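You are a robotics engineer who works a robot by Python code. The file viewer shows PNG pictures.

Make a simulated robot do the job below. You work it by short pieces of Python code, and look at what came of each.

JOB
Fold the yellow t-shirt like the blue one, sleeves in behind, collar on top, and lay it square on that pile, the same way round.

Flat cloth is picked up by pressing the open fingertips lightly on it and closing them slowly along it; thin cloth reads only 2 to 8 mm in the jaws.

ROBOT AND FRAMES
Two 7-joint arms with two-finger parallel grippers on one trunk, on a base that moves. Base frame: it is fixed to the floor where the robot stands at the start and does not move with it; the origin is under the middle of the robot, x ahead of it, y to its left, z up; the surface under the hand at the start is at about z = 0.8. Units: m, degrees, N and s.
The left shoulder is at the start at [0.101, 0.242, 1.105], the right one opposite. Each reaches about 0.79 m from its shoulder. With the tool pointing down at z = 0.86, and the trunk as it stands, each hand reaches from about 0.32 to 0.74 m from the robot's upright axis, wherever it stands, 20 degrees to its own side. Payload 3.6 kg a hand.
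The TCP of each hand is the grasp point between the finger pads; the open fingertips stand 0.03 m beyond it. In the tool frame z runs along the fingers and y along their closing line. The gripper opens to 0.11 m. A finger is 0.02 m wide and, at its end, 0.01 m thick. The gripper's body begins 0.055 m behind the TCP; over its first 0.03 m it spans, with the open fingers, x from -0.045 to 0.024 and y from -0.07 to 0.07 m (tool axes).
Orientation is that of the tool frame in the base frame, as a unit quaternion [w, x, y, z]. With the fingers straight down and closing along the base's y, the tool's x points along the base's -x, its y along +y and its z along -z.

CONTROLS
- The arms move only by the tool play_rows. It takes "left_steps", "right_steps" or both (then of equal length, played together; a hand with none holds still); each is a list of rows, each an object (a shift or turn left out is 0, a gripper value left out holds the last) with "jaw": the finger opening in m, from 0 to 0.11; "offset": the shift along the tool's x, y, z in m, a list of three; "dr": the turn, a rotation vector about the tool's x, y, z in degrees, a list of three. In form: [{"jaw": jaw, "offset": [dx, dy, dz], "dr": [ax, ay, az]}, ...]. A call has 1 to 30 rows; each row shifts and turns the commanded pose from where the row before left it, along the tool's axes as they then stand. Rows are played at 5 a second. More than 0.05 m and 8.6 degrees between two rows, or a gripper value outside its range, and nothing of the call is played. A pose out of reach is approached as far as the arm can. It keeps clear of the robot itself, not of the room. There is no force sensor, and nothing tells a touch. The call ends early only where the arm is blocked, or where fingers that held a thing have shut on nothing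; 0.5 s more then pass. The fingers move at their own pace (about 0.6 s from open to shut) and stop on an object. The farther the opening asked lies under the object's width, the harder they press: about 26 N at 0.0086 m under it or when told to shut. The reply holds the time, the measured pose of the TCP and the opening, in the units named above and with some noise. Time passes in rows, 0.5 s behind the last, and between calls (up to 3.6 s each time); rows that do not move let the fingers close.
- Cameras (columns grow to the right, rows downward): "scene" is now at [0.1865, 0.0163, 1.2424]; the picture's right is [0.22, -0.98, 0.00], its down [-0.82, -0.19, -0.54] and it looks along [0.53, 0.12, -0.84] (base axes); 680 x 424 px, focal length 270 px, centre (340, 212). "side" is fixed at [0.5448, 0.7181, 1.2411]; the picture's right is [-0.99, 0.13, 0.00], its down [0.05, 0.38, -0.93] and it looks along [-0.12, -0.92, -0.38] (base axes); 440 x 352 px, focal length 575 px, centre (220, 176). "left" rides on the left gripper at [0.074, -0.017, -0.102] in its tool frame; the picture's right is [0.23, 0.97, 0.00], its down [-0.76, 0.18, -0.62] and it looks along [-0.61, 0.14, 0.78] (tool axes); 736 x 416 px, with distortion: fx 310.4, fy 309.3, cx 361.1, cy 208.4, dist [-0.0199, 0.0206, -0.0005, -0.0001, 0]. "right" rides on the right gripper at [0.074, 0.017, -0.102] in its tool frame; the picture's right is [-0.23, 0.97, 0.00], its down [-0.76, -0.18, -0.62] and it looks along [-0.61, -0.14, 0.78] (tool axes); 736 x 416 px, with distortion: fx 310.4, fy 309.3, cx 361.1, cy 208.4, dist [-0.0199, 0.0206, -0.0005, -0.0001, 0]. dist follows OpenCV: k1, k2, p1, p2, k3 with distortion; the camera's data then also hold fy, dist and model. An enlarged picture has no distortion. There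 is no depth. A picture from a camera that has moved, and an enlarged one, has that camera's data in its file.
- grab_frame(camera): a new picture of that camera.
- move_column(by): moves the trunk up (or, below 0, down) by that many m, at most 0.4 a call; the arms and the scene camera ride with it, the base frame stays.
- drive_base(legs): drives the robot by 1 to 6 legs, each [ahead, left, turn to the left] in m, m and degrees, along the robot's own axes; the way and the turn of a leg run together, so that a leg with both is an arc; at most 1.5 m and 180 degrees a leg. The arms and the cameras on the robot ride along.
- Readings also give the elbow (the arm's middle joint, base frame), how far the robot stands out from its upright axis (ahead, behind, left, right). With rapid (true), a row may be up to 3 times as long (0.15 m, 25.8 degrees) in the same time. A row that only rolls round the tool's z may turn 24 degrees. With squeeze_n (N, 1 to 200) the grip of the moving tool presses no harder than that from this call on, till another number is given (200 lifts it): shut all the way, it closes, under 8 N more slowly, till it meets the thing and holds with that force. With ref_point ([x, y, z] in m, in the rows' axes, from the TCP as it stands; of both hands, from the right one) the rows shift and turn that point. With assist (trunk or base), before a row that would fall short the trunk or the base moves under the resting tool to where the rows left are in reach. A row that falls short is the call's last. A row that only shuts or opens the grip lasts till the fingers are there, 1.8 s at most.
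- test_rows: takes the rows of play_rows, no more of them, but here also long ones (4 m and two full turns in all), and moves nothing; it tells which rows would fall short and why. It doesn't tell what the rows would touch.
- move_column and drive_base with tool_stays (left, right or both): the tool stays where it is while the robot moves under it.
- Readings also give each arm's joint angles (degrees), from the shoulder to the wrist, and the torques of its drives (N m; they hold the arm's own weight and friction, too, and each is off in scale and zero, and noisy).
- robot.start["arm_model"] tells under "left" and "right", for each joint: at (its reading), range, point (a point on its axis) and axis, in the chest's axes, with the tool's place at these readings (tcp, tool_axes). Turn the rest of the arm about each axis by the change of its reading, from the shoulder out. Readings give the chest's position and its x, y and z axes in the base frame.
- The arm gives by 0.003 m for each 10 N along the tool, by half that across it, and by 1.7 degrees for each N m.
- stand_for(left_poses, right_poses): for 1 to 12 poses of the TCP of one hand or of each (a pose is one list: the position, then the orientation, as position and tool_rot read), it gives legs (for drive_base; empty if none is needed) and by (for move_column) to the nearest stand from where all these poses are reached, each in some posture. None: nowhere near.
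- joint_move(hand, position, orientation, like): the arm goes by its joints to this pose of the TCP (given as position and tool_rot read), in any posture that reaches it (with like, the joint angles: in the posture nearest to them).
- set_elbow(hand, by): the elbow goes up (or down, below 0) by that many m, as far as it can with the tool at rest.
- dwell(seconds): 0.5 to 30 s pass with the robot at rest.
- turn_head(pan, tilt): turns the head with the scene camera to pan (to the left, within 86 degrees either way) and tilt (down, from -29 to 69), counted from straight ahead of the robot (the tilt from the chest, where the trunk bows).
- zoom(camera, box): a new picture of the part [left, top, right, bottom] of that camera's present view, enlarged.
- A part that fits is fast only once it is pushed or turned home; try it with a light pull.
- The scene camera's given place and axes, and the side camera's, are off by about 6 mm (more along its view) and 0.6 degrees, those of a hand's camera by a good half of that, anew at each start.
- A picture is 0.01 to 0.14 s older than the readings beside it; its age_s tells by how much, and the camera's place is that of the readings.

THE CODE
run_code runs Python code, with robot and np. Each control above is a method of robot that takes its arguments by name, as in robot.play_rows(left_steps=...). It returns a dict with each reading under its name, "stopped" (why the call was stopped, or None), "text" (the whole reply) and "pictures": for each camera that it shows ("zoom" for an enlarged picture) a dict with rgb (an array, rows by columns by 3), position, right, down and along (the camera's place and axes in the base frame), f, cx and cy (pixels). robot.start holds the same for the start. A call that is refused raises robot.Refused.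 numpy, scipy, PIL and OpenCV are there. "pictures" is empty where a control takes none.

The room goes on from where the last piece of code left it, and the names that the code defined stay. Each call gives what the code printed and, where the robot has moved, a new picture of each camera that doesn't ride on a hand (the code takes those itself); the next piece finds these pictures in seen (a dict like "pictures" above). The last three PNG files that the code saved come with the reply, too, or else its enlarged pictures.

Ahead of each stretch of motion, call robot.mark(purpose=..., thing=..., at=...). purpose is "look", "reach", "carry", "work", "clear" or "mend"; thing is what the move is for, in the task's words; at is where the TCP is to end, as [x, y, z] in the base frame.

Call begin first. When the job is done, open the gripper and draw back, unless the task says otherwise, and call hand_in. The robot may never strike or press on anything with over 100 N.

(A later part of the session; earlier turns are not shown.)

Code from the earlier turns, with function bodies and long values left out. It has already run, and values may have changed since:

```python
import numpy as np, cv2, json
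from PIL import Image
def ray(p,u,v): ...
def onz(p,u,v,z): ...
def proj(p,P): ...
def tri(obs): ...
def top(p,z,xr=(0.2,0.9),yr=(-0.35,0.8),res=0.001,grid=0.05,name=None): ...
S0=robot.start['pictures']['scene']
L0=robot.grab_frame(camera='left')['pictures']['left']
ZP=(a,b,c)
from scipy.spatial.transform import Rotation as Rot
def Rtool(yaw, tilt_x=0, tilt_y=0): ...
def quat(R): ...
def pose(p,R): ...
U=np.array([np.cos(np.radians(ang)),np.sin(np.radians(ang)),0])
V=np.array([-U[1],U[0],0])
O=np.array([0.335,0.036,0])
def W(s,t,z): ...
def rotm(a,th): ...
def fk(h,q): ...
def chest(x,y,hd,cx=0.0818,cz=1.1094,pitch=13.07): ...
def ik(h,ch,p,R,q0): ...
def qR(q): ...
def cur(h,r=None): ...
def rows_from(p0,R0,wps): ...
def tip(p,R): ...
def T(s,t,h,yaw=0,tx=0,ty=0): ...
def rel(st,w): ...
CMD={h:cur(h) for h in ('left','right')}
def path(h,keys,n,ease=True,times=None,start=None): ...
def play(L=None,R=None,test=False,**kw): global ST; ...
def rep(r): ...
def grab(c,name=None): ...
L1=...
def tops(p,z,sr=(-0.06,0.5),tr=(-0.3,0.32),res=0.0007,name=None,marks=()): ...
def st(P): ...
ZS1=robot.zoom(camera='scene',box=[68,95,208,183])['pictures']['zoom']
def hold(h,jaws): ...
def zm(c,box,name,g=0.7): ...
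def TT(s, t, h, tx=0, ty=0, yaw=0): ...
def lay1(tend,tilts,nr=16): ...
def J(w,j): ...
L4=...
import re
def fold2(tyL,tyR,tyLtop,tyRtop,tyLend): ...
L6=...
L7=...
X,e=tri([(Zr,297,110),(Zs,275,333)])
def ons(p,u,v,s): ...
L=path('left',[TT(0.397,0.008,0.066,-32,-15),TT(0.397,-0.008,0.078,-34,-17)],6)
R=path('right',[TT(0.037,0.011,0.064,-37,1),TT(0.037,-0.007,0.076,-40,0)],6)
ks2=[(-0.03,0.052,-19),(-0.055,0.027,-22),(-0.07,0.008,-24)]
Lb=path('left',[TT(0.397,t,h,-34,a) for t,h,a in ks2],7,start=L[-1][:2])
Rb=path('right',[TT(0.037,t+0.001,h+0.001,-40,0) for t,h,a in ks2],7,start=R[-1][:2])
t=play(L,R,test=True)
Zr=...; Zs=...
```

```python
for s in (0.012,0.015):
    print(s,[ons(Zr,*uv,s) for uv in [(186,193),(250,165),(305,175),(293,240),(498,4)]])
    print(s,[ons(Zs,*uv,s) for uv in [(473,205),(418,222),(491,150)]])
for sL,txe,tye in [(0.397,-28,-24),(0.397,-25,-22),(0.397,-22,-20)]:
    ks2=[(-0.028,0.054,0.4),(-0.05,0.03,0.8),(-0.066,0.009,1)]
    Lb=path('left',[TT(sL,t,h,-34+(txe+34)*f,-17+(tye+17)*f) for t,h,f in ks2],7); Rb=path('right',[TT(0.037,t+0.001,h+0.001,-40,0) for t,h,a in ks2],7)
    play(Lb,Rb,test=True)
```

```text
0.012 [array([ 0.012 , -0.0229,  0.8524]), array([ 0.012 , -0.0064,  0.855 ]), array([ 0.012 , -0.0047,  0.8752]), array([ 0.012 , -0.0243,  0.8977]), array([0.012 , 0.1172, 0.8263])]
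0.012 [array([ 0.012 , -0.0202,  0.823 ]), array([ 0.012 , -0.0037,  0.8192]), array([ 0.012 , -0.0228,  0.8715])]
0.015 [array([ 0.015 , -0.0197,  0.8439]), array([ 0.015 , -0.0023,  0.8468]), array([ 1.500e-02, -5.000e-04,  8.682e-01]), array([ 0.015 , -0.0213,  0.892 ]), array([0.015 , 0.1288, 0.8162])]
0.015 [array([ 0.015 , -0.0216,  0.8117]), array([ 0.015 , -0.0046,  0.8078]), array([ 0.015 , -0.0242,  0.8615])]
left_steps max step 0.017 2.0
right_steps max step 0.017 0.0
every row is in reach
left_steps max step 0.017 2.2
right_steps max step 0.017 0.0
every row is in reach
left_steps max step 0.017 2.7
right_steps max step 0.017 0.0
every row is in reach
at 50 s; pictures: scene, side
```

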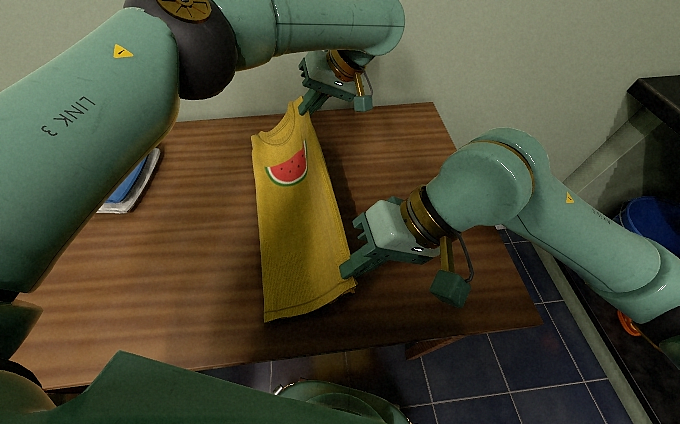

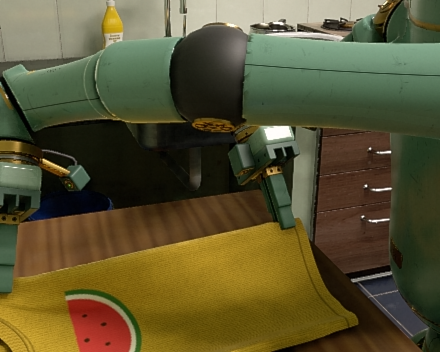

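```python
ks2=[(-0.017,0.055,0.3),(-0.028,0.035,0.6),(-0.048,0.024,0.9),(-0.060,0.016,1)]
L=path('left',[TT(0.397,t+0.006*f,h+0.003,-34+6*f,-17-6*f) for t,h,f in ks2],9); R=path('right',[TT(0.037,t+0.001,h+0.001,-40,0) for t,h,a in ks2],9)
t=play(L,R,test=True)
if 'every row' in t:
    robot.mark(purpose='work',thing='yellow t-shirt, lay the right side under',at=list(L[-1][0]))
    r=play(L,R); Zr=zm('right',[230,30,510,230],'za.png',0.55); Zs=zm('scene',[255,255,395,335],'zb.png',0.5); Zt=zm('scene',[240,95,380,260],'zc.png',0.7)
```

```text
left_steps max step 0.012 1.4
right_steps max step 0.012 0.0
every row is in reach
t 51.9 stopped None
left [0.7247 0.0988 0.8466] err mm [-0.6  0.5  1.3] deg [-0.1 -0.3 -0.3] jaw 0.0041 
   q [100.9, -5.7, -120.4, 34.6, 117.9, -108.6, 109.0] tq [20.59, 0.66, 2.3, -4.02, -0.45, -0.4, -0.15]
right [ 0.3932 -0.0206  0.8428] err mm [0.5 0.  0.5] deg [ 0.   0.  -0.2] jaw 0.0033 
   q [56.9, 31.9, -61.5, 120.4, -124.8, 92.9, -159.4] tq [10.23, 0.72, 4.58, 4.96, 0.38, -0.03, 0.09]
chest [0.125, 0.0326, 1.1106] [0.045, 0.0424, -7.7]
at 52 s; pictures: scene, side, za.png, zb.png, zc.png
```

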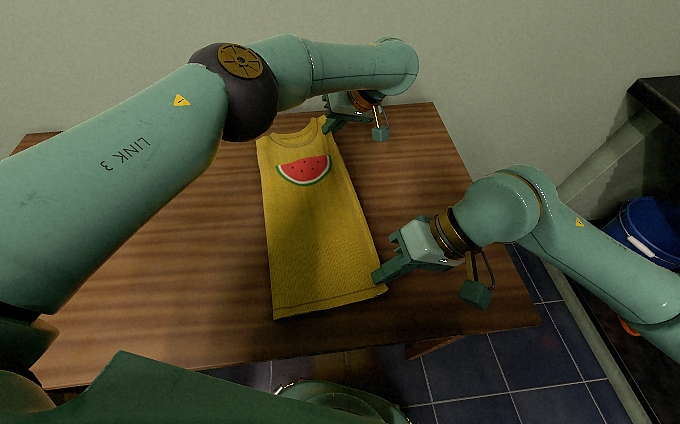

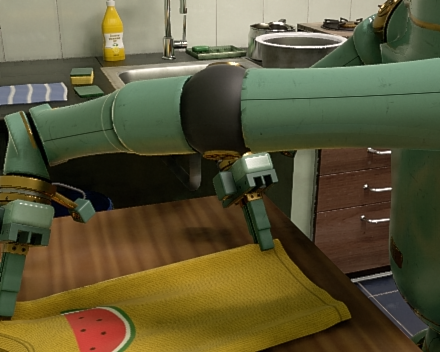

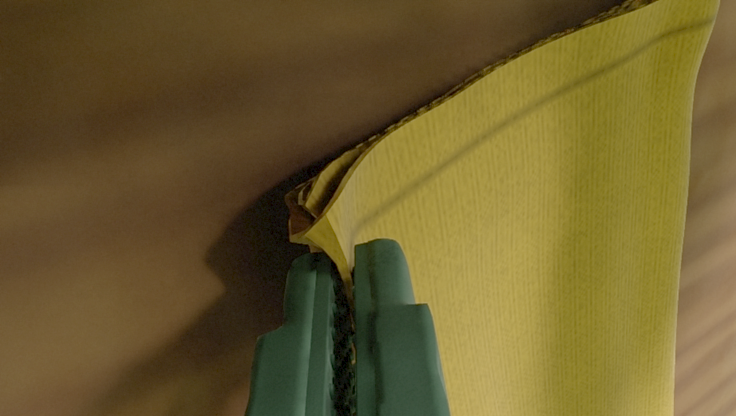

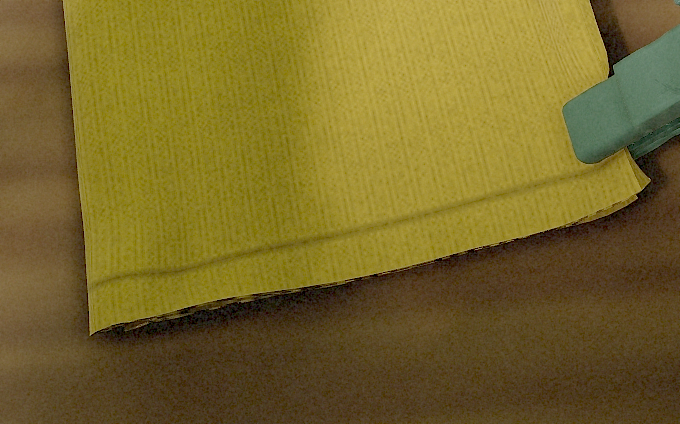

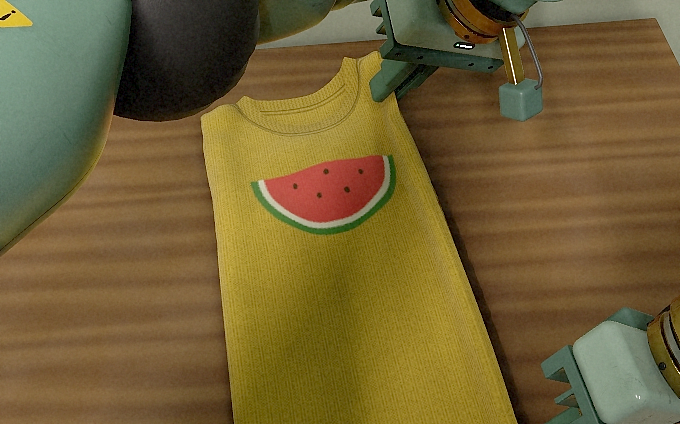

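```python
def bend(h,w0,w1,n,jaw=None,via=None):
    ks=([via] if via else [])+[w1]
    return path(h,ks,n,start=w0[:2])
L=[J(TT(0.397,-0.055,0.013,-28,-23),None),J(TT(0.397,-0.057,0.014,-28,-23),0.014),J(TT(0.397,-0.061,0.019,-28,-23),0.028),J(TT(0.397,-0.066,0.027,-27,-24),0.04),J(TT(0.395,-0.070,0.044,-24,-25),0.05)]
R=[J(TT(0.037,-0.060,0.012,-40),None),J(TT(0.037,-0.063,0.014,-40),0.014),J(TT(0.037,-0.069,0.019,-40),0.028),J(TT(0.037,-0.078,0.028,-39),0.04),J(TT(0.038,-0.088,0.045,-36),0.05)]
HL=TT(0.222,0.105,0.075,0,8,-90); HR=TT(0.218,-0.058,0.075,0,8,90)
L+=path('left',[TT(0.375,-0.045,0.08,-12,-20,-12),TT(0.30,0.075,0.10,0,0,-55),HL],20,start=L[-1][:2],times=[0.22,0.65,1])
R+=path('right',[TT(0.055,-0.10,0.08,-22,0,12),TT(0.14,-0.095,0.10,-5,5,55),HR],20,start=R[-1][:2],times=[0.22,0.65,1])
for i,j in enumerate((0.058,0.066,0.075)): L[8+i][2]=R[8+i][2]=j
print(HL[1][:,2]@V,HR[1][:,2]@V)
t=play(L,R,test=True)
```

```text
0.13917310096006544 -0.13917310096006544
left_steps max step 0.026 8.0
right_steps max step 0.020 7.5
right hand would fall short: row 13, 14, 15, 16, 17, 18, 19, 20, 21, 22, 23, 24, 25 (row 13: joint 7 at its end (1 is at the shoulder); short by 0.006 m and 4.0 degrees; the last pose is in reach with the trunk moved by -0.1 m; with assist the robot looks for a place from which the rows are in reach)
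at 52 s; pictures: scene, side
```

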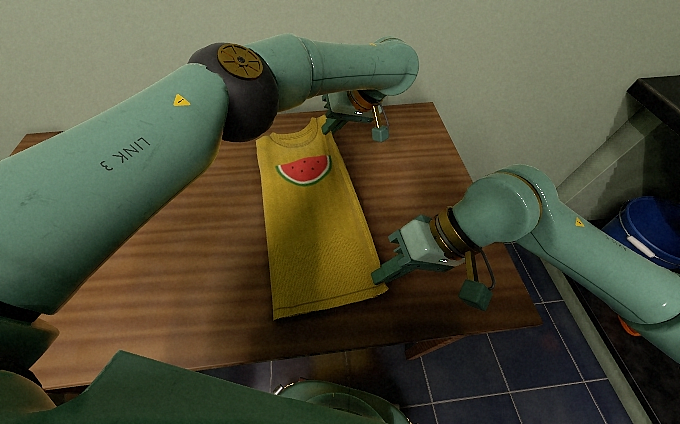

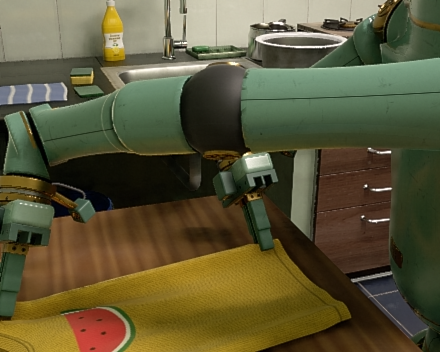

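```python
S7=seen['scene']
for nm,p in (('S',ZS1),('L6',L6),('L0',ZP[2])):
    pass
ims=[top(p,0.83,xr=(0.42,0.72),yr=(0.42,0.74),res=0.0006) for p in (ZS1,L6,ZP[2],L4)]
Image.fromarray(np.vstack([np.hstack(ims[:2]),np.hstack(ims[2:])])).save('t1.png')
Image.fromarray(cv2.resize(L6['rgb'][0:280,500:736],None,fx=3,fy=3,interpolation=cv2.INTER_CUBIC)).save('za.png')
print(tri([(L6,567,166),(ZS1,606,74),(L4,660,250)]),tri([(L6,567,166),(L4,660,250),(L1,663,299)]))
print(tri([(L6,682,220),(ZS1,258,47)]),tri([(L6,682,220),(ZP[2],632/1.5,565/1.5)]))
print('table corner',tri([(L6,683,262),(S0,87,97)]),onz(L6,683,262,0.8),onz(S0,87,97,0.8),onz(L0,640,301,0.8))
```

```text
(array([0.66099219, 0.49835204, 0.82797966]), [0.0057, 0.0079, 0.0023]) (array([0.6629131 , 0.51122349, 0.82375283]), [0.0002, 0.0007, 0.001])
(array([0.63891005, 0.68046115, 0.82891051]), [0.006, 0.006]) (array([0.63936411, 0.68135406, 0.83513564]), [0.0001, 0.0001])
table corner (array([0.69018851, 0.85509259, 0.79140664]), [0.0073, 0.0073]) [0.69075687 0.8535574  0.8       ] [0.67231089 0.82455129 0.8       ] [0.69063039 0.85012766 0.8       ]
at 52 s; pictures: t1.png, za.png
```

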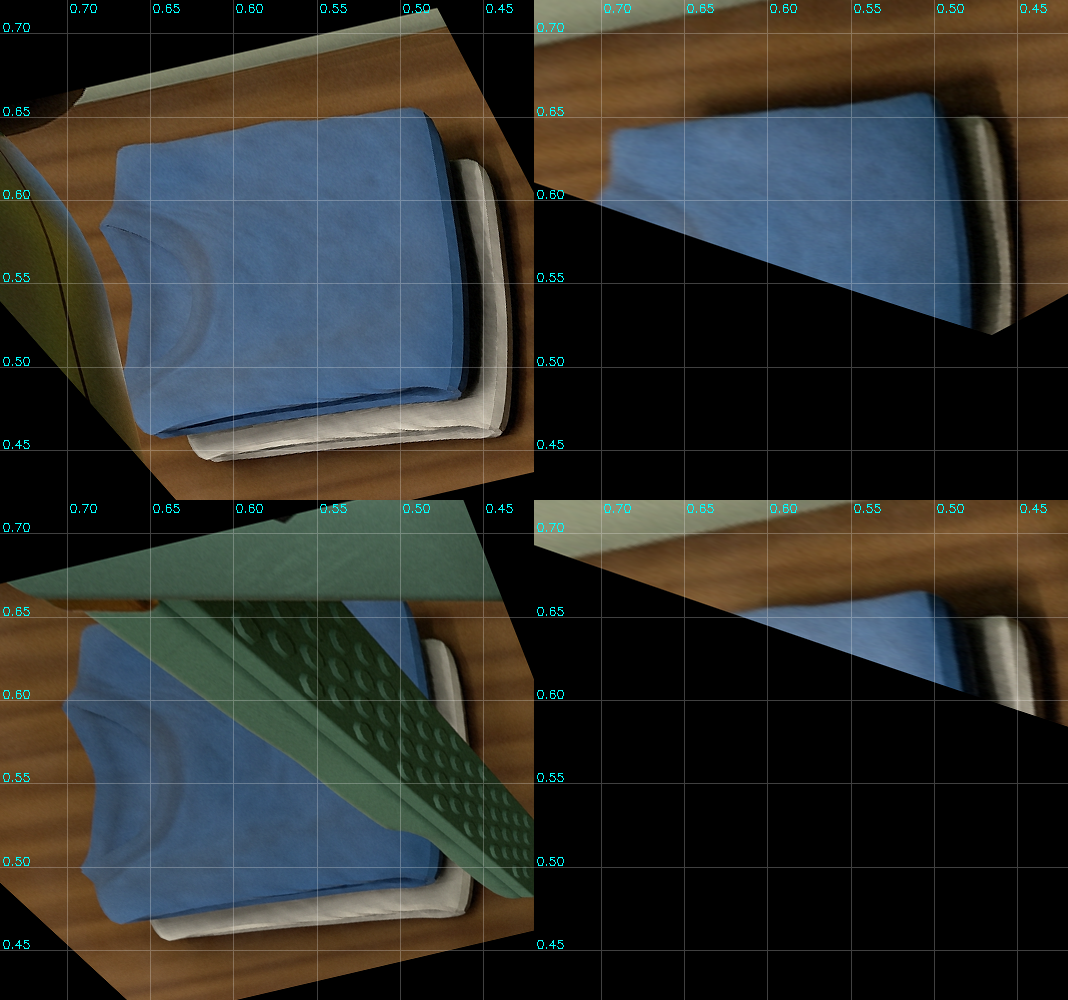

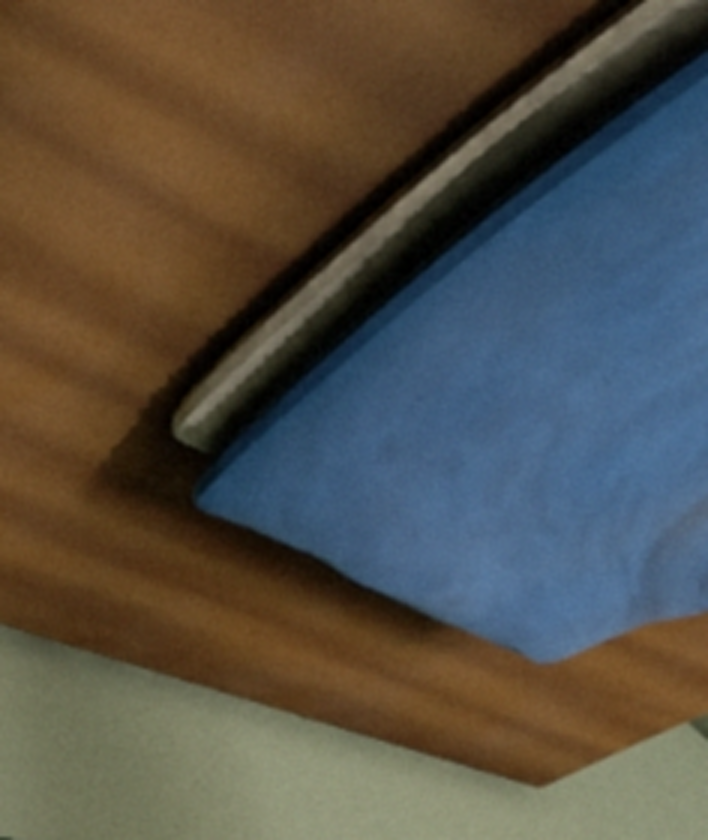

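```python
angP=97.2; UP=np.array([np.cos(np.radians(angP)),np.sin(np.radians(angP)),0]); VP=np.array([-UP[1],UP[0],0]); OP=np.array([0.578,0.488,0])
def TP(s,t,z,tx=0,ty=0,yaw=-90):
    R=Rtool(angP+yaw,tx,ty); return (OP+s*UP+t*VP+np.array([0,0,z+0.01])-0.02*R[:,2],R)
here=(0.045,0.0424,-7.7)
def relto(stn,w):
    p,R=rel(stn,w); Rz=Rot.from_euler('z',here[2],degrees=True).as_matrix(); return (Rz@p+np.array([here[0],here[1],0]),Rz@R)
def step3(stn,yawR,t0=55,tyL=-20,tyR=0,s0=0.225):
    sg=-1 if yawR==-90 else 1
    A=[TT(0.39,-0.05,0.07,-15,-22),TT(0.3,0.07,0.1,0,0,-50),TT(0.222,0.1,0.07,0,-8,-90),TT(0.222,0.1,0.01,0,-5,-90),TT(0.222,0.1,0.25,0,-10,-90)]
    B=[TT(0.04,-0.09,0.07,-25,0),TT(0.14,-0.09,0.1,0,0,yawR/2),TT(0.222,-0.055,0.07,0,-8*sg,yawR),TT(0.222,-0.055,0.01,0,-5*sg,yawR),TT(0.222,-0.055,0.25,0,-5*sg,yawR)]
    for s,z,tx in [(s0,1.02,t0),(0.17,0.97,t0-5),(0.10,0.91,42),(0.02,0.85,35),(-0.02,0.88,30)]:
        A.append(relto(stn,TP(s,0.075,z,-tx,tyL))); B.append(relto(stn,TP(s,-0.075,z,sg*tx,-sg*tyR,yawR)))
    return A,B
for stn in [(0.05,0.2,35),(0.05,0.2,45),(0.05,0.2,55)]:
  for yawR in (-90,-270):
    A,B=step3(stn,yawR)
    r=robot.test_rows(left_steps=rows_from(*CMD['left'],A),right_steps=rows_from(*CMD['right'],B))
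    print(stn,yawR,re.sub(r'degrees;[^)]*\)',')',r['text']))
```

```text
(0.05, 0.2, 35) -90 right hand would fall short: row 6 (row 6: the arm is stretched; short by 0.026 m and 7.0 )
(0.05, 0.2, 35) -270 right hand would fall short: row 6 (row 6: the arm is stretched; short by 0.026 m and 7.0 )
(0.05, 0.2, 45) -90 every row is in reach
(0.05, 0.2, 45) -270 every row is in reach
(0.05, 0.2, 55) -90 left hand would fall short: row 8, 9, 10 (row 8: joint 2 at its end (1 is at the shoulder); short by 0.015 m and 1.0 )
(0.05, 0.2, 55) -270 left hand would fall short: row 8, 9, 10 (row 8: joint 2 at its end (1 is at the shoulder); short by 0.015 m and 1.0 )
at 52 s; pictures: scene, side
```

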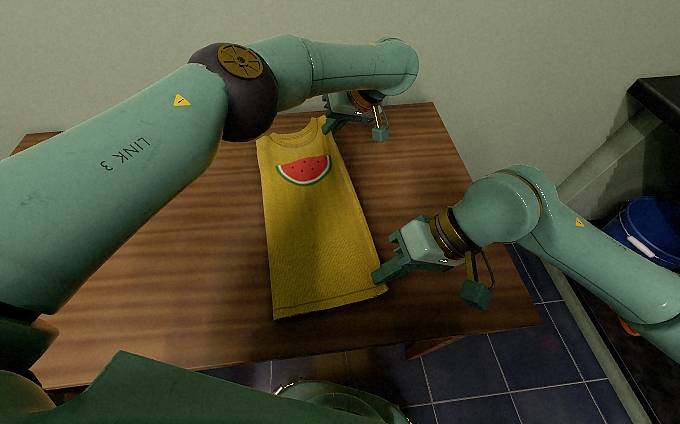

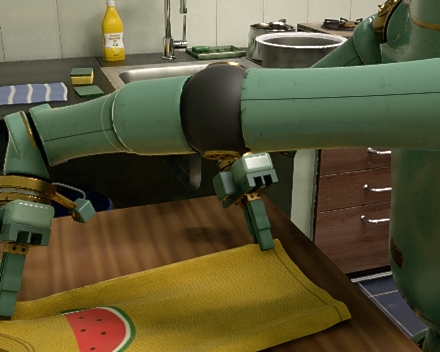

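```python
for tr_,ty_ in [(-0.055,8),(-0.03,0),(0.0,0),(0.04,0)]:
    A=[TT(0.39,-0.05,0.07,-15,-22),TT(0.3,0.07,0.1,0,0,-50),TT(0.222,0.1,0.07,0,-abs(ty_),-90)]
    B=[TT(0.04,-0.09,0.07,-25,0),TT(0.14,-0.09,0.1,0,0,-45),TT(0.222,tr_,0.07,0,ty_,-90)]
    print(tr_,robot.test_rows(left_steps=rows_from(*CMD['left'],A),right_steps=rows_from(*CMD['right'],B))['text'])
L=[J(TT(0.397,-0.055,0.013,-28,-23),None),J(TT(0.397,-0.057,0.014,-28,-23),0.014),J(TT(0.397,-0.061,0.019,-28,-23),0.028),J(TT(0.397,-0.066,0.027,-27,-24),0.04),J(TT(0.395,-0.070,0.044,-24,-25),0.05)]
R=[J(TT(0.037,-0.060,0.012,-40),None),J(TT(0.037,-0.063,0.014,-40),0.014),J(TT(0.037,-0.069,0.019,-40),0.028),J(TT(0.037,-0.078,0.028,-39),0.04),J(TT(0.038,-0.088,0.045,-36),0.05)]
HL=TT(0.222,0.105,0.075,0,-8,-90); HR=TT(0.218,-0.062,0.075,0,8,-90)
L+=path('left',[TT(0.375,-0.045,0.08,-12,-20,-12),TT(0.30,0.075,0.10,0,-8,-55),HL],20,start=L[-1][:2],times=[0.22,0.65,1])
R+=path('right',[TT(0.055,-0.10,0.08,-22,0,-10),TT(0.14,-0.095,0.10,-5,5,-55),HR],20,start=R[-1][:2],times=[0.22,0.65,1])
for i,j in enumerate((0.058,0.066,0.075)): L[8+i][2]=R[8+i][2]=j
t=play(L,R,test=True)
if 'every row' in t:
    robot.mark(purpose='clear',thing='yellow t-shirt, let go of the right fold',at=list(L[4][0]))
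    play(L[:6],R[:6])
    robot.mark(purpose='reach',thing='yellow t-shirt, middle of both side edges',at=list(L[-1][0]))
    play(L[6:],R[6:]); L8=grab('left','left.png'); R8=grab('right','right.png')
```

```text
-0.055 every row is in reach
-0.03 every row is in reach
0.0 every row is in reach
0.04 every row is in reach
left_steps max step 0.027 7.7
right_steps max step 0.020 7.5
every row is in reach
t 53.7 stopped None
left [0.7255 0.0844 0.8764] err mm [ 0.3 -0.5  1.3] deg [ 0.3 -0.1  0.1] jaw 0.05 
   q [106.2, -1.8, -118.3, 45.3, 116.7, -106.4, 112.1] tq [20.33, 0.93, 3.14, -3.45, -0.3, -0.42, -0.13]
right [ 0.4039 -0.0479  0.877 ] err mm [ 0.5 -0.5  1.3] deg [ 0.1  0.1 -0.2] jaw 0.0503 
   q [64.3, 34.6, -60.9, 122.8, -123.5, 99.0, -157.6] tq [9.92, 0.77, 5.32, 3.66, 0.25, -0.2, 0.0]
chest [0.125, 0.0322, 1.1105] [0.045, 0.0424, -7.7]
t 58.0 stopped None
left [0.5116 0.208  0.906 ] err mm [-0.3 -0.   1.2] deg [ 0.1 -0.2  0.1] jaw 0.0755 
   q [109.2, 60.3, -99.7, 125.5, 117.0, -91.7, 28.6] tq [11.53, -0.34, 4.99, -0.54, 0.01, 0.19, -0.12]
right [0.5624 0.0429 0.9059] err mm [ 0.1 -0.   1.1] deg [-0.  -0.  -0.3] jaw 0.0747 
   q [90.0, -0.4, -73.7, 74.4, -141.8, 118.6, -84.3] tq [14.51, -1.13, 5.99, 3.48, -0.16, -0.08, 0.06]
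chest [0.1251, 0.0325, 1.1104] [0.045, 0.0424, -7.7]
at 58 s; pictures: scene, side, left.png, right.png
```

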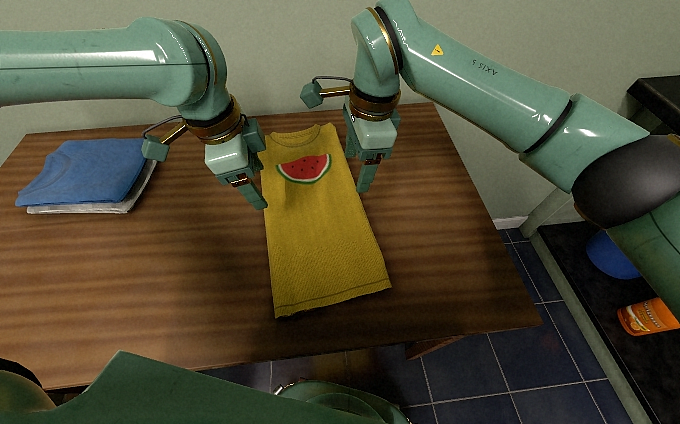

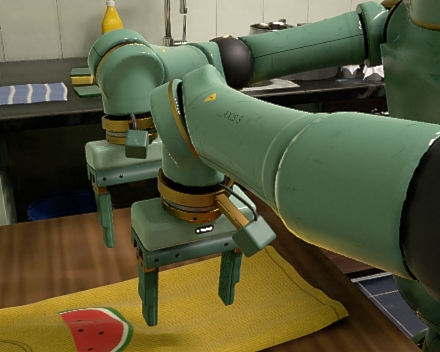

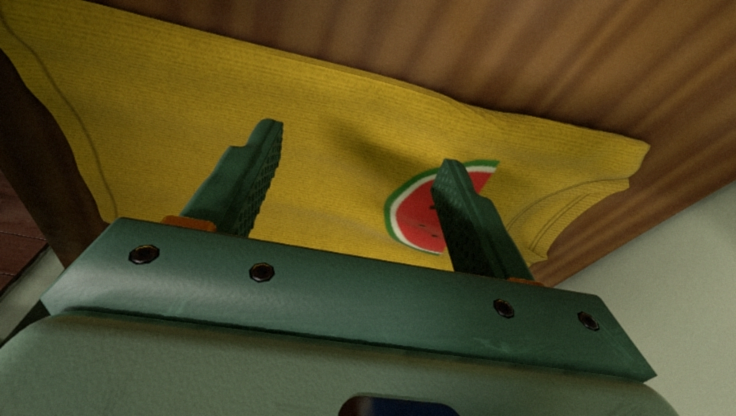

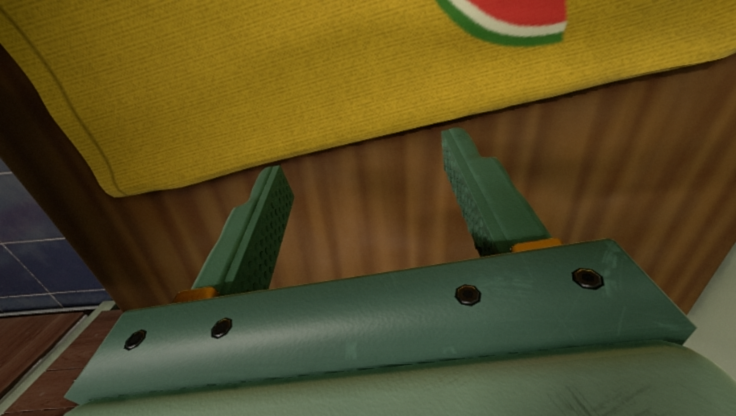

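```python
Z8=zm('scene',[200,110,460,330],'za.png',0.8)
ims=[tops(p,0.81,sr=(-0.03,0.48),tr=(-0.13,0.17),res=0.0007) for p in (Z8,L8,R8)]
Image.fromarray(np.hstack(ims)).save('t1.png')
zm('side',[0,230,360,352],'zb.png',1.0)
```

```text
at 58 s; pictures: za.png, t1.png, zb.png
```

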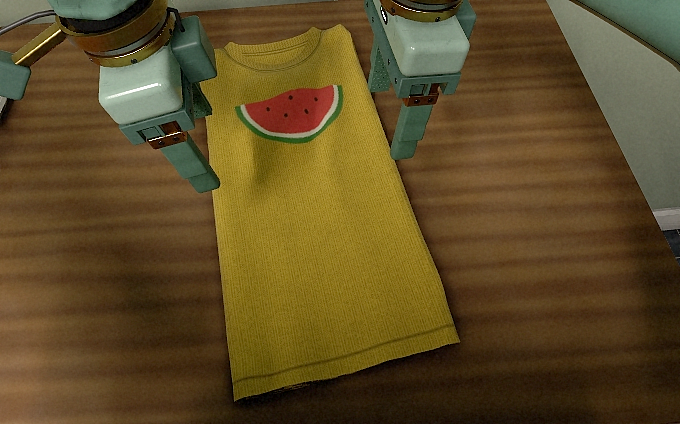

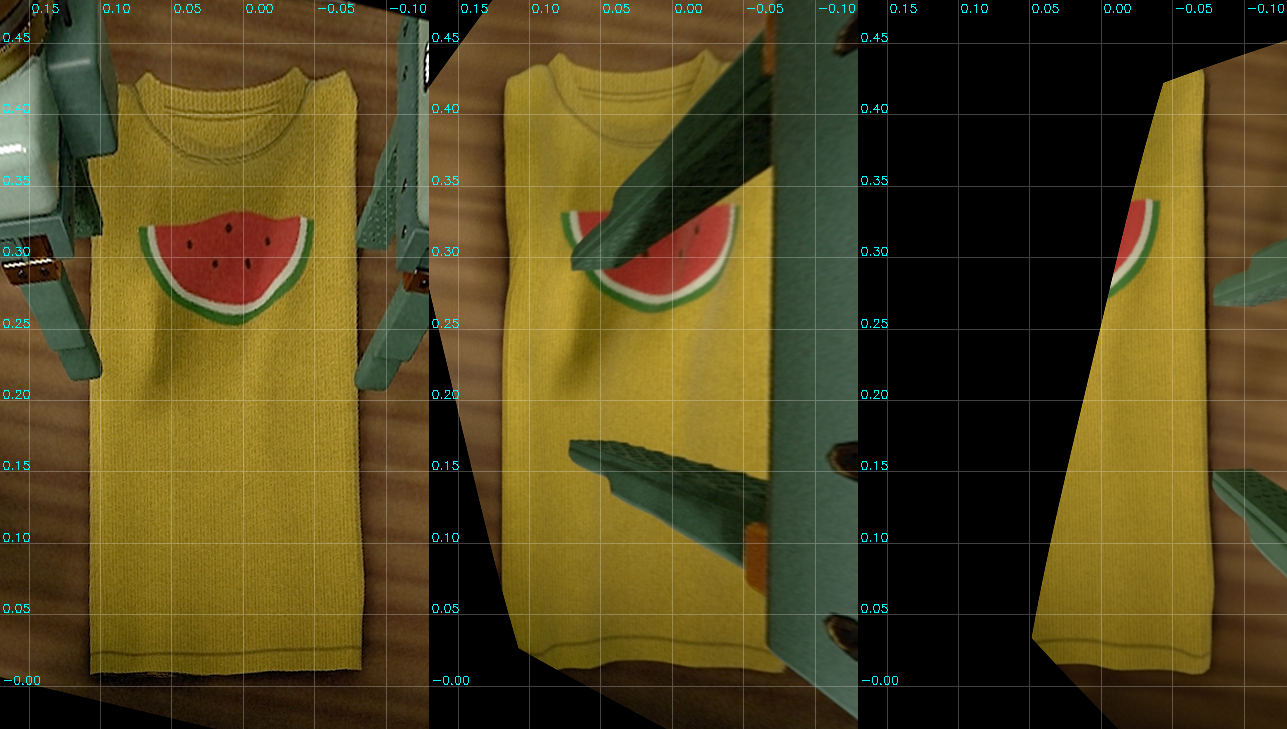

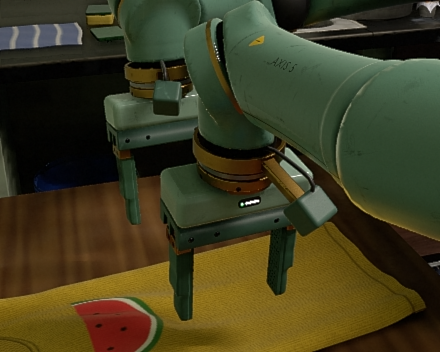

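```python
zm('scene',[265,265,400,335],'za.png',0.5); zm('scene',[250,115,363,200],'zb.png',0.8); zm('side',[40,280,200,352],'zc.png',1.0)
```

```text
at 58 s; pictures: za.png, zb.png, zc.png
```

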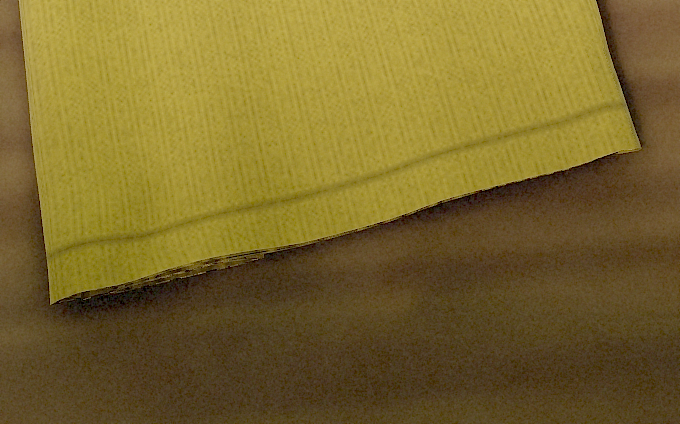

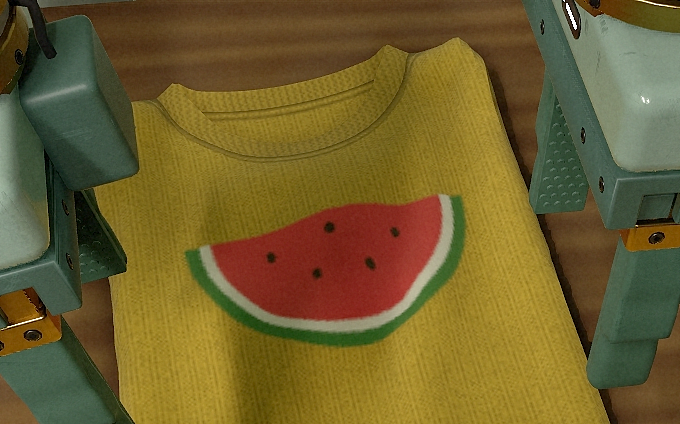

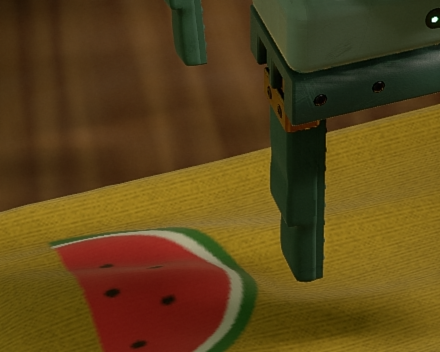

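```python
robot.mark(purpose='look',thing='free room for the base on the way to the pile',at=list(CMD['left'][0]))
r=robot.turn_head(pan=80,tilt=40); print(r['stopped'],r['head pan, tilt'],r['left_elbow'])
H1=grab('scene'); Image.fromarray(cv2.resize((255*(H1['rgb']/255.)**0.6).astype(np.uint8),None,fx=1.6,fy=1.6,interpolation=cv2.INTER_CUBIC)).save('za.png')
```

```text
None [80.0, 39.9] [0.3911, 0.498, 1.121]
at 60 s; pictures: scene, side, za.png
```

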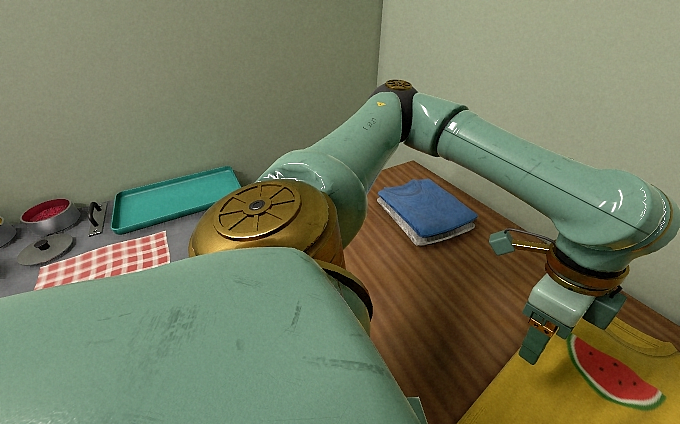

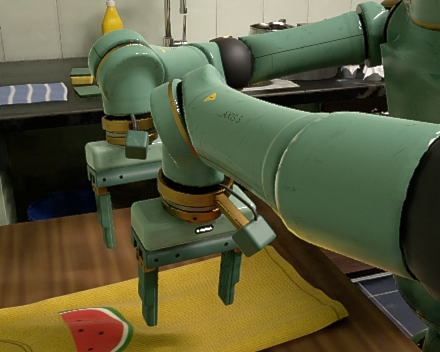

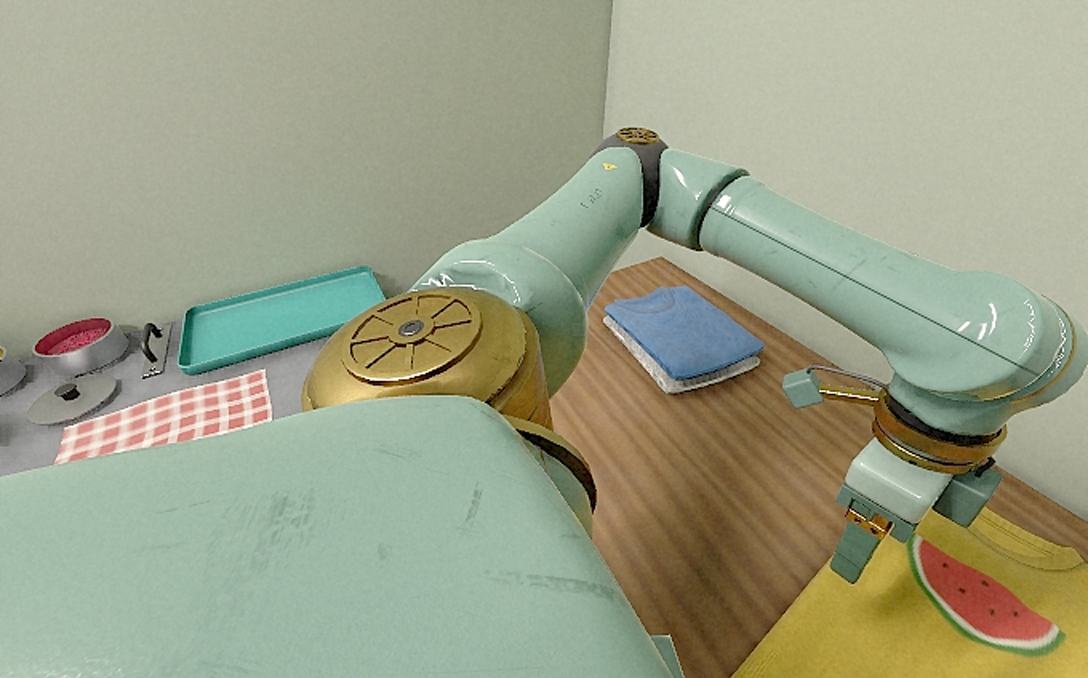

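```python
def cross2(a,b):
    (o1,d1),(o2,d2)=a,b; k=np.linalg.solve(np.array([d1[:2],-d2[:2]]).T,(o2-o1)[:2]); return (o1+k[0]*d1)[:2]
print('room corner',cross2(ray(H1,379,50),ray(L7,700,260)),'table far edge',onz(H1,413,160,0.8),onz(H1,680,325,0.8))
print('tray',onz(H1,113,232,0.78),'towel',onz(H1,170,262,0.77),onz(H1,35,290,0.77))
r=robot.turn_head(pan=4,tilt=48)
L=path('left',[TT(0.218,0.098,0.035,0,-4,-90),TT(0.218,0.097,0.001,0,-4,-90)],8); R=path('right',[TT(0.218,-0.056,0.035,0,4,-90),TT(0.218,-0.055,0.003,0,4,-90)],8)
L[0][2]=R[0][2]=0.08
t=play(L,R,test=True)
if 'every row' in t:
    robot.mark(purpose='reach',thing='yellow t-shirt, middle of both side edges',at=list(L[-1][0]))
    r=play(L,R); L9=grab('left','left.png'); R9=grab('right','right.png')
```

```text
room corner [0.66002766 1.12175059] table far edge [0.68966416 0.83486251 0.8       ] [0.84205042 0.15362435 0.8       ]
tray [-0.21771031  0.77279263  0.78      ] towel [-0.06763308  0.62837342  0.77      ] [-0.33077948  0.63390117  0.77      ]
left_steps max step 0.013 1.2
right_steps max step 0.012 1.2
every row is in reach
t 63.7 stopped None
left [0.5111 0.1981 0.8341] err mm [0.  0.2 3.1] deg [-0.2 -0.2  0.2] jaw 0.0803 
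   q [100.1, 54.7, -103.1, 121.7, 105.4, -87.4, 30.3] tq [10.58, 0.44, 3.99, 1.72, 0.1, 0.23, -0.15]
right [0.5599 0.0508 0.835 ] err mm [ 0.2 -0.1  2. ] deg [ 0.2  0.1 -0.2] jaw 0.0795 
   q [86.9, -2.6, -82.9, 70.6, -139.2, 107.9, -78.8] tq [13.49, -1.43, 4.81, 2.52, -0.22, -0.21, -0.04]
chest [0.1244, 0.0327, 1.1108] [0.045, 0.0424, -7.7]
at 64 s; pictures: scene, side, left.png, right.png
```

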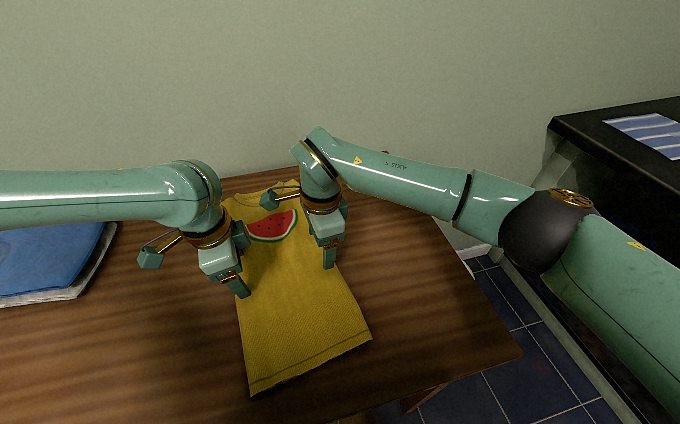

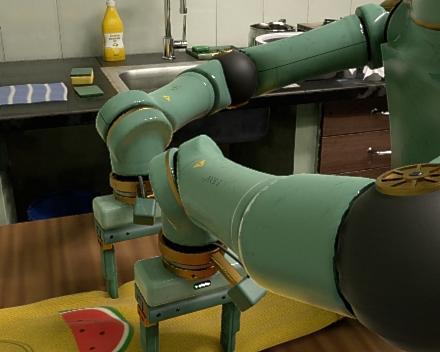

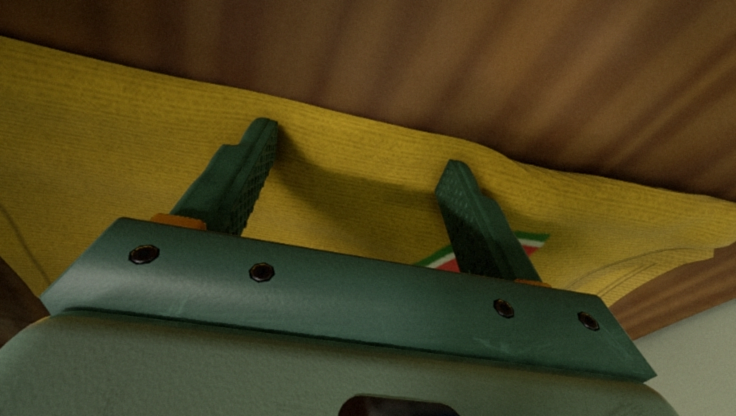

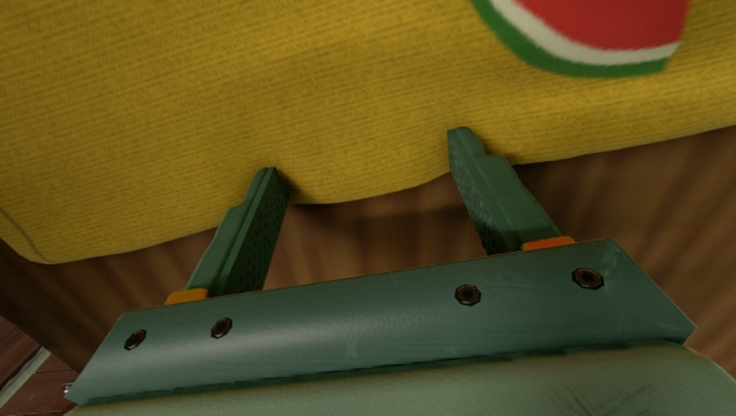

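```python
js=[0.074,0.067,0.060,0.053,0.046,0.039,0.032,0.025,0.018,0.010,0.0]
L=hold('left',js); R=[J(TT(0.218,-0.055,0.002,0,4,-90),j) for j in js]
robot.mark(purpose='work',thing='yellow t-shirt, pinch the half-length fold line',at=list(L[-1][0]))
r=play(L,R,squeeze_n=18)
zm('left',[200,20,540,260],'za.png'); zm('right',[200,20,540,260],'zb.png'); zm('scene',[190,170,400,400],'zc.png')
```

```text
t 68.4 stopped None
left [0.5111 0.198  0.8342] err mm [0.  0.1 3.2] deg [ 0.2 -0.1  0. ] jaw 0.0096 
   q [100.2, 54.4, -103.2, 121.6, 105.6, -88.0, 30.6] tq [9.56, 0.72, 3.81, 1.47, 0.01, 0.27, -0.13]
right [0.5602 0.0513 0.8349] err mm [0.5 0.4 2.9] deg [0.  0.1 0.2] jaw 0.0078 
   q [87.2, -2.8, -83.2, 70.1, -138.9, 107.8, -79.2] tq [12.61, -0.68, 4.17, 2.69, -0.19, -0.18, 0.05]
chest [0.1243, 0.0324, 1.1107] [0.045, 0.0424, -7.7]
at 68 s; pictures: scene, side, za.png, zb.png, zc.png
```

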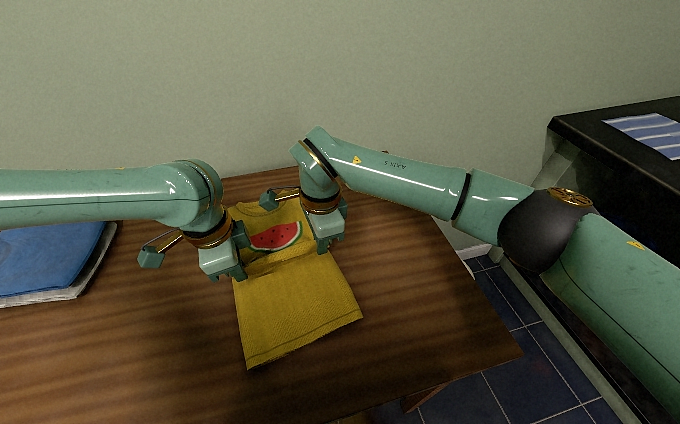

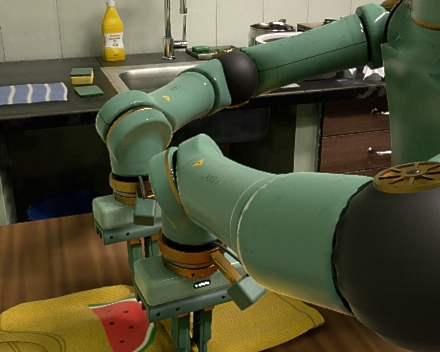

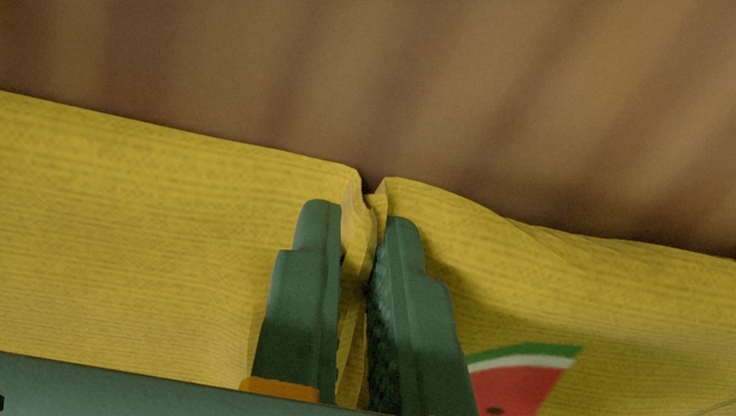

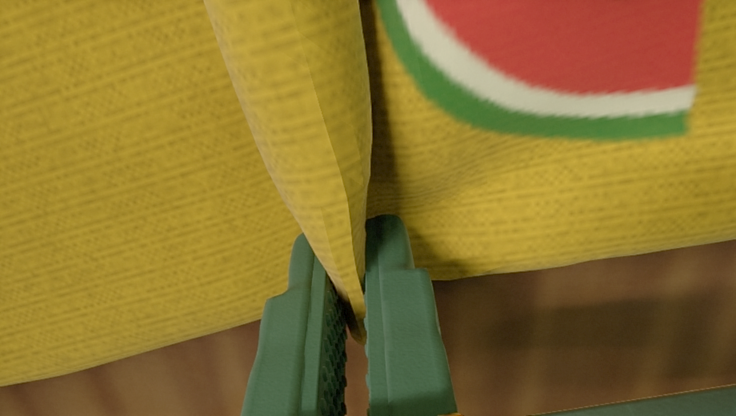

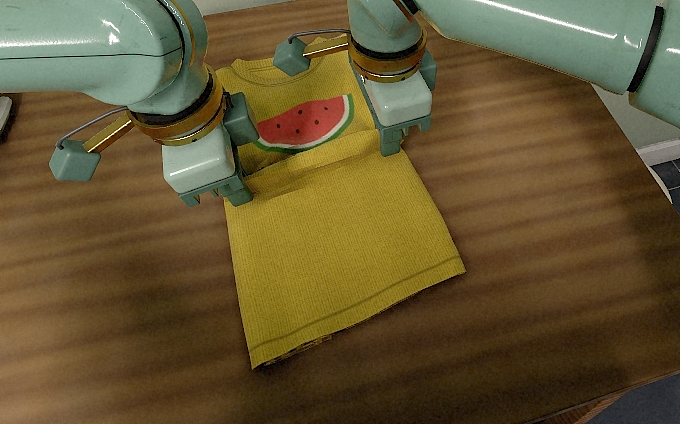

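```python
L=path('left',[TT(0.218,0.098,0.05,0,-6,-90),TT(0.218,0.099,0.235,0,-12,-90)],15); R=path('right',[TT(0.218,-0.0555,0.052,0,3,-90),TT(0.218,-0.056,0.237,0,1,-90)],15)
t=play(L,R,test=True)
if 'every row' in t:
    robot.mark(purpose='work',thing='yellow t-shirt, lift at half length so it folds in two',at=list(L[-1][0]))
    r=play(L,R); L10=grab('left','left.png'); R10=grab('right','right.png'); zm('scene',[150,100,420,330],'zc.png')
```

```text
left_steps max step 0.021 0.7
right_steps max step 0.021 0.3
every row is in reach
t 71.9 stopped None
left [0.5097 0.2024 1.0663] err mm [0.1 0.  1.7] deg [-0.1  0.   0.2] jaw 0.0096 
   q [130.5, 59.1, -93.1, 119.8, 146.8, -107.2, 33.2] tq [10.79, -2.26, 4.83, -3.54, 0.02, 0.09, -0.19]
right [0.5606 0.0506 1.0676] err mm [ 0.9 -0.4  0.6] deg [0.  0.3 0. ] jaw 0.0078 
   q [117.5, -6.0, -80.5, 63.5, -125.7, 128.7, -90.5] tq [14.3, 2.49, 5.43, 0.68, -0.25, -0.1, 0.11]
chest [0.1256, 0.0327, 1.1094] [0.045, 0.0424, -7.7]
at 73 s; pictures: scene, side, left.png, right.png, zc.png
```

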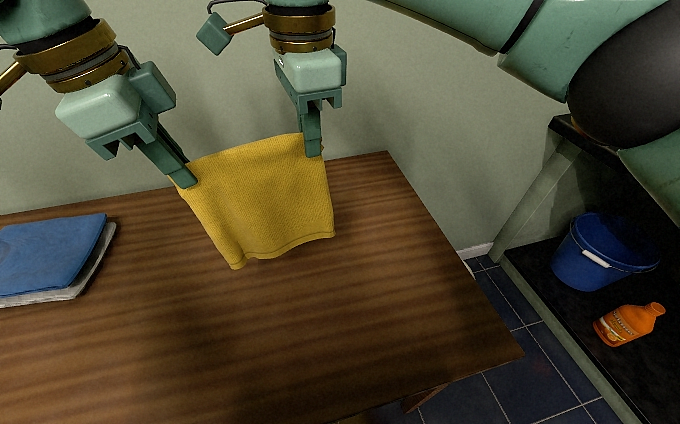

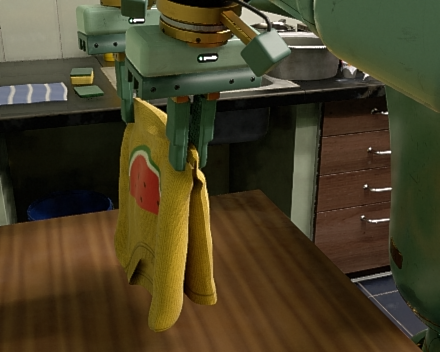

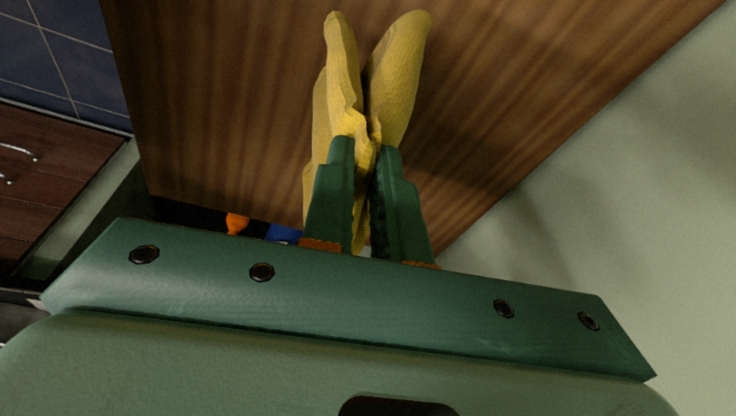

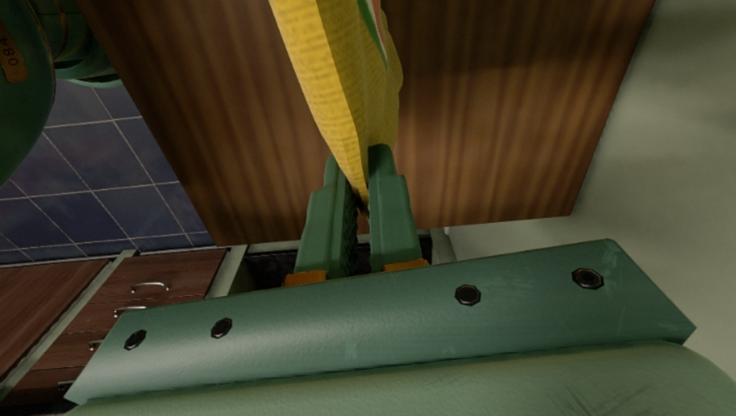

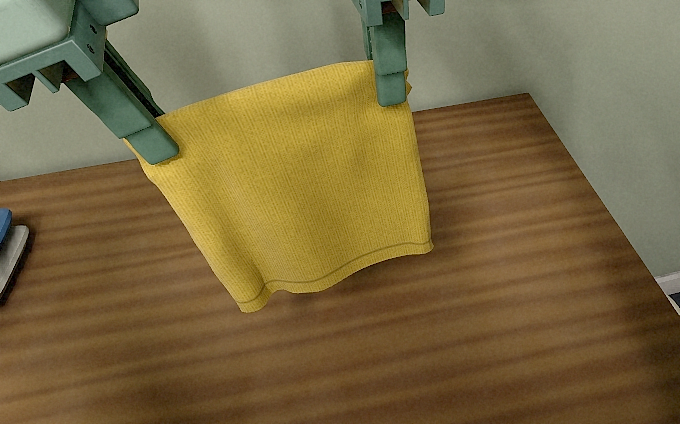

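```python
D10=seen['side']; S10=seen['scene']
for nm,o in dict(hemL=[(D10,213,303),(L10,335,12),(S10,233,269)],shL=[(D10,160,331),(L10,420,12)],hemL2=[(D10,213,303),(S10,233,269)]).items():
    X,e=tri(o); print(nm,st(X),e)
def ont(p,u,v,t):
    o,d=ray(p,u,v); return st(o+d*((t-(o-O)@V)/(d@V)))
print('side: hem',ont(D10,213,303,0.112),'sh',ont(D10,160,331,0.112),'tips',ont(D10,178,170,0.11),ont(D10,204,167,0.11),'collar tip',ont(D10,131,288,-0.02),'far sh',ont(D10,118,260,-0.07))
zm('side',[90,90,250,345],'za.png',0.9); zm('left',[270,0,470,200],'zb.png',0.7)
```

```text
hemL [0.1858 0.0942 0.8638] [0.0032, 0.0037, 0.0024]
shL [0.2557 0.1146 0.8665] [0.0012, 0.0012]
hemL2 [0.1841 0.0918 0.8647] [0.0015, 0.0015]
side: hem [0.195  0.112  0.8815] sh [0.2559 0.112  0.8653] tips [0.2298 0.11   1.0401] [0.2029 0.11   1.0386] collar tip [ 0.2471 -0.02    0.837 ] far sh [ 0.2481 -0.07    0.8511]
at 73 s; pictures: za.png, zb.png
```

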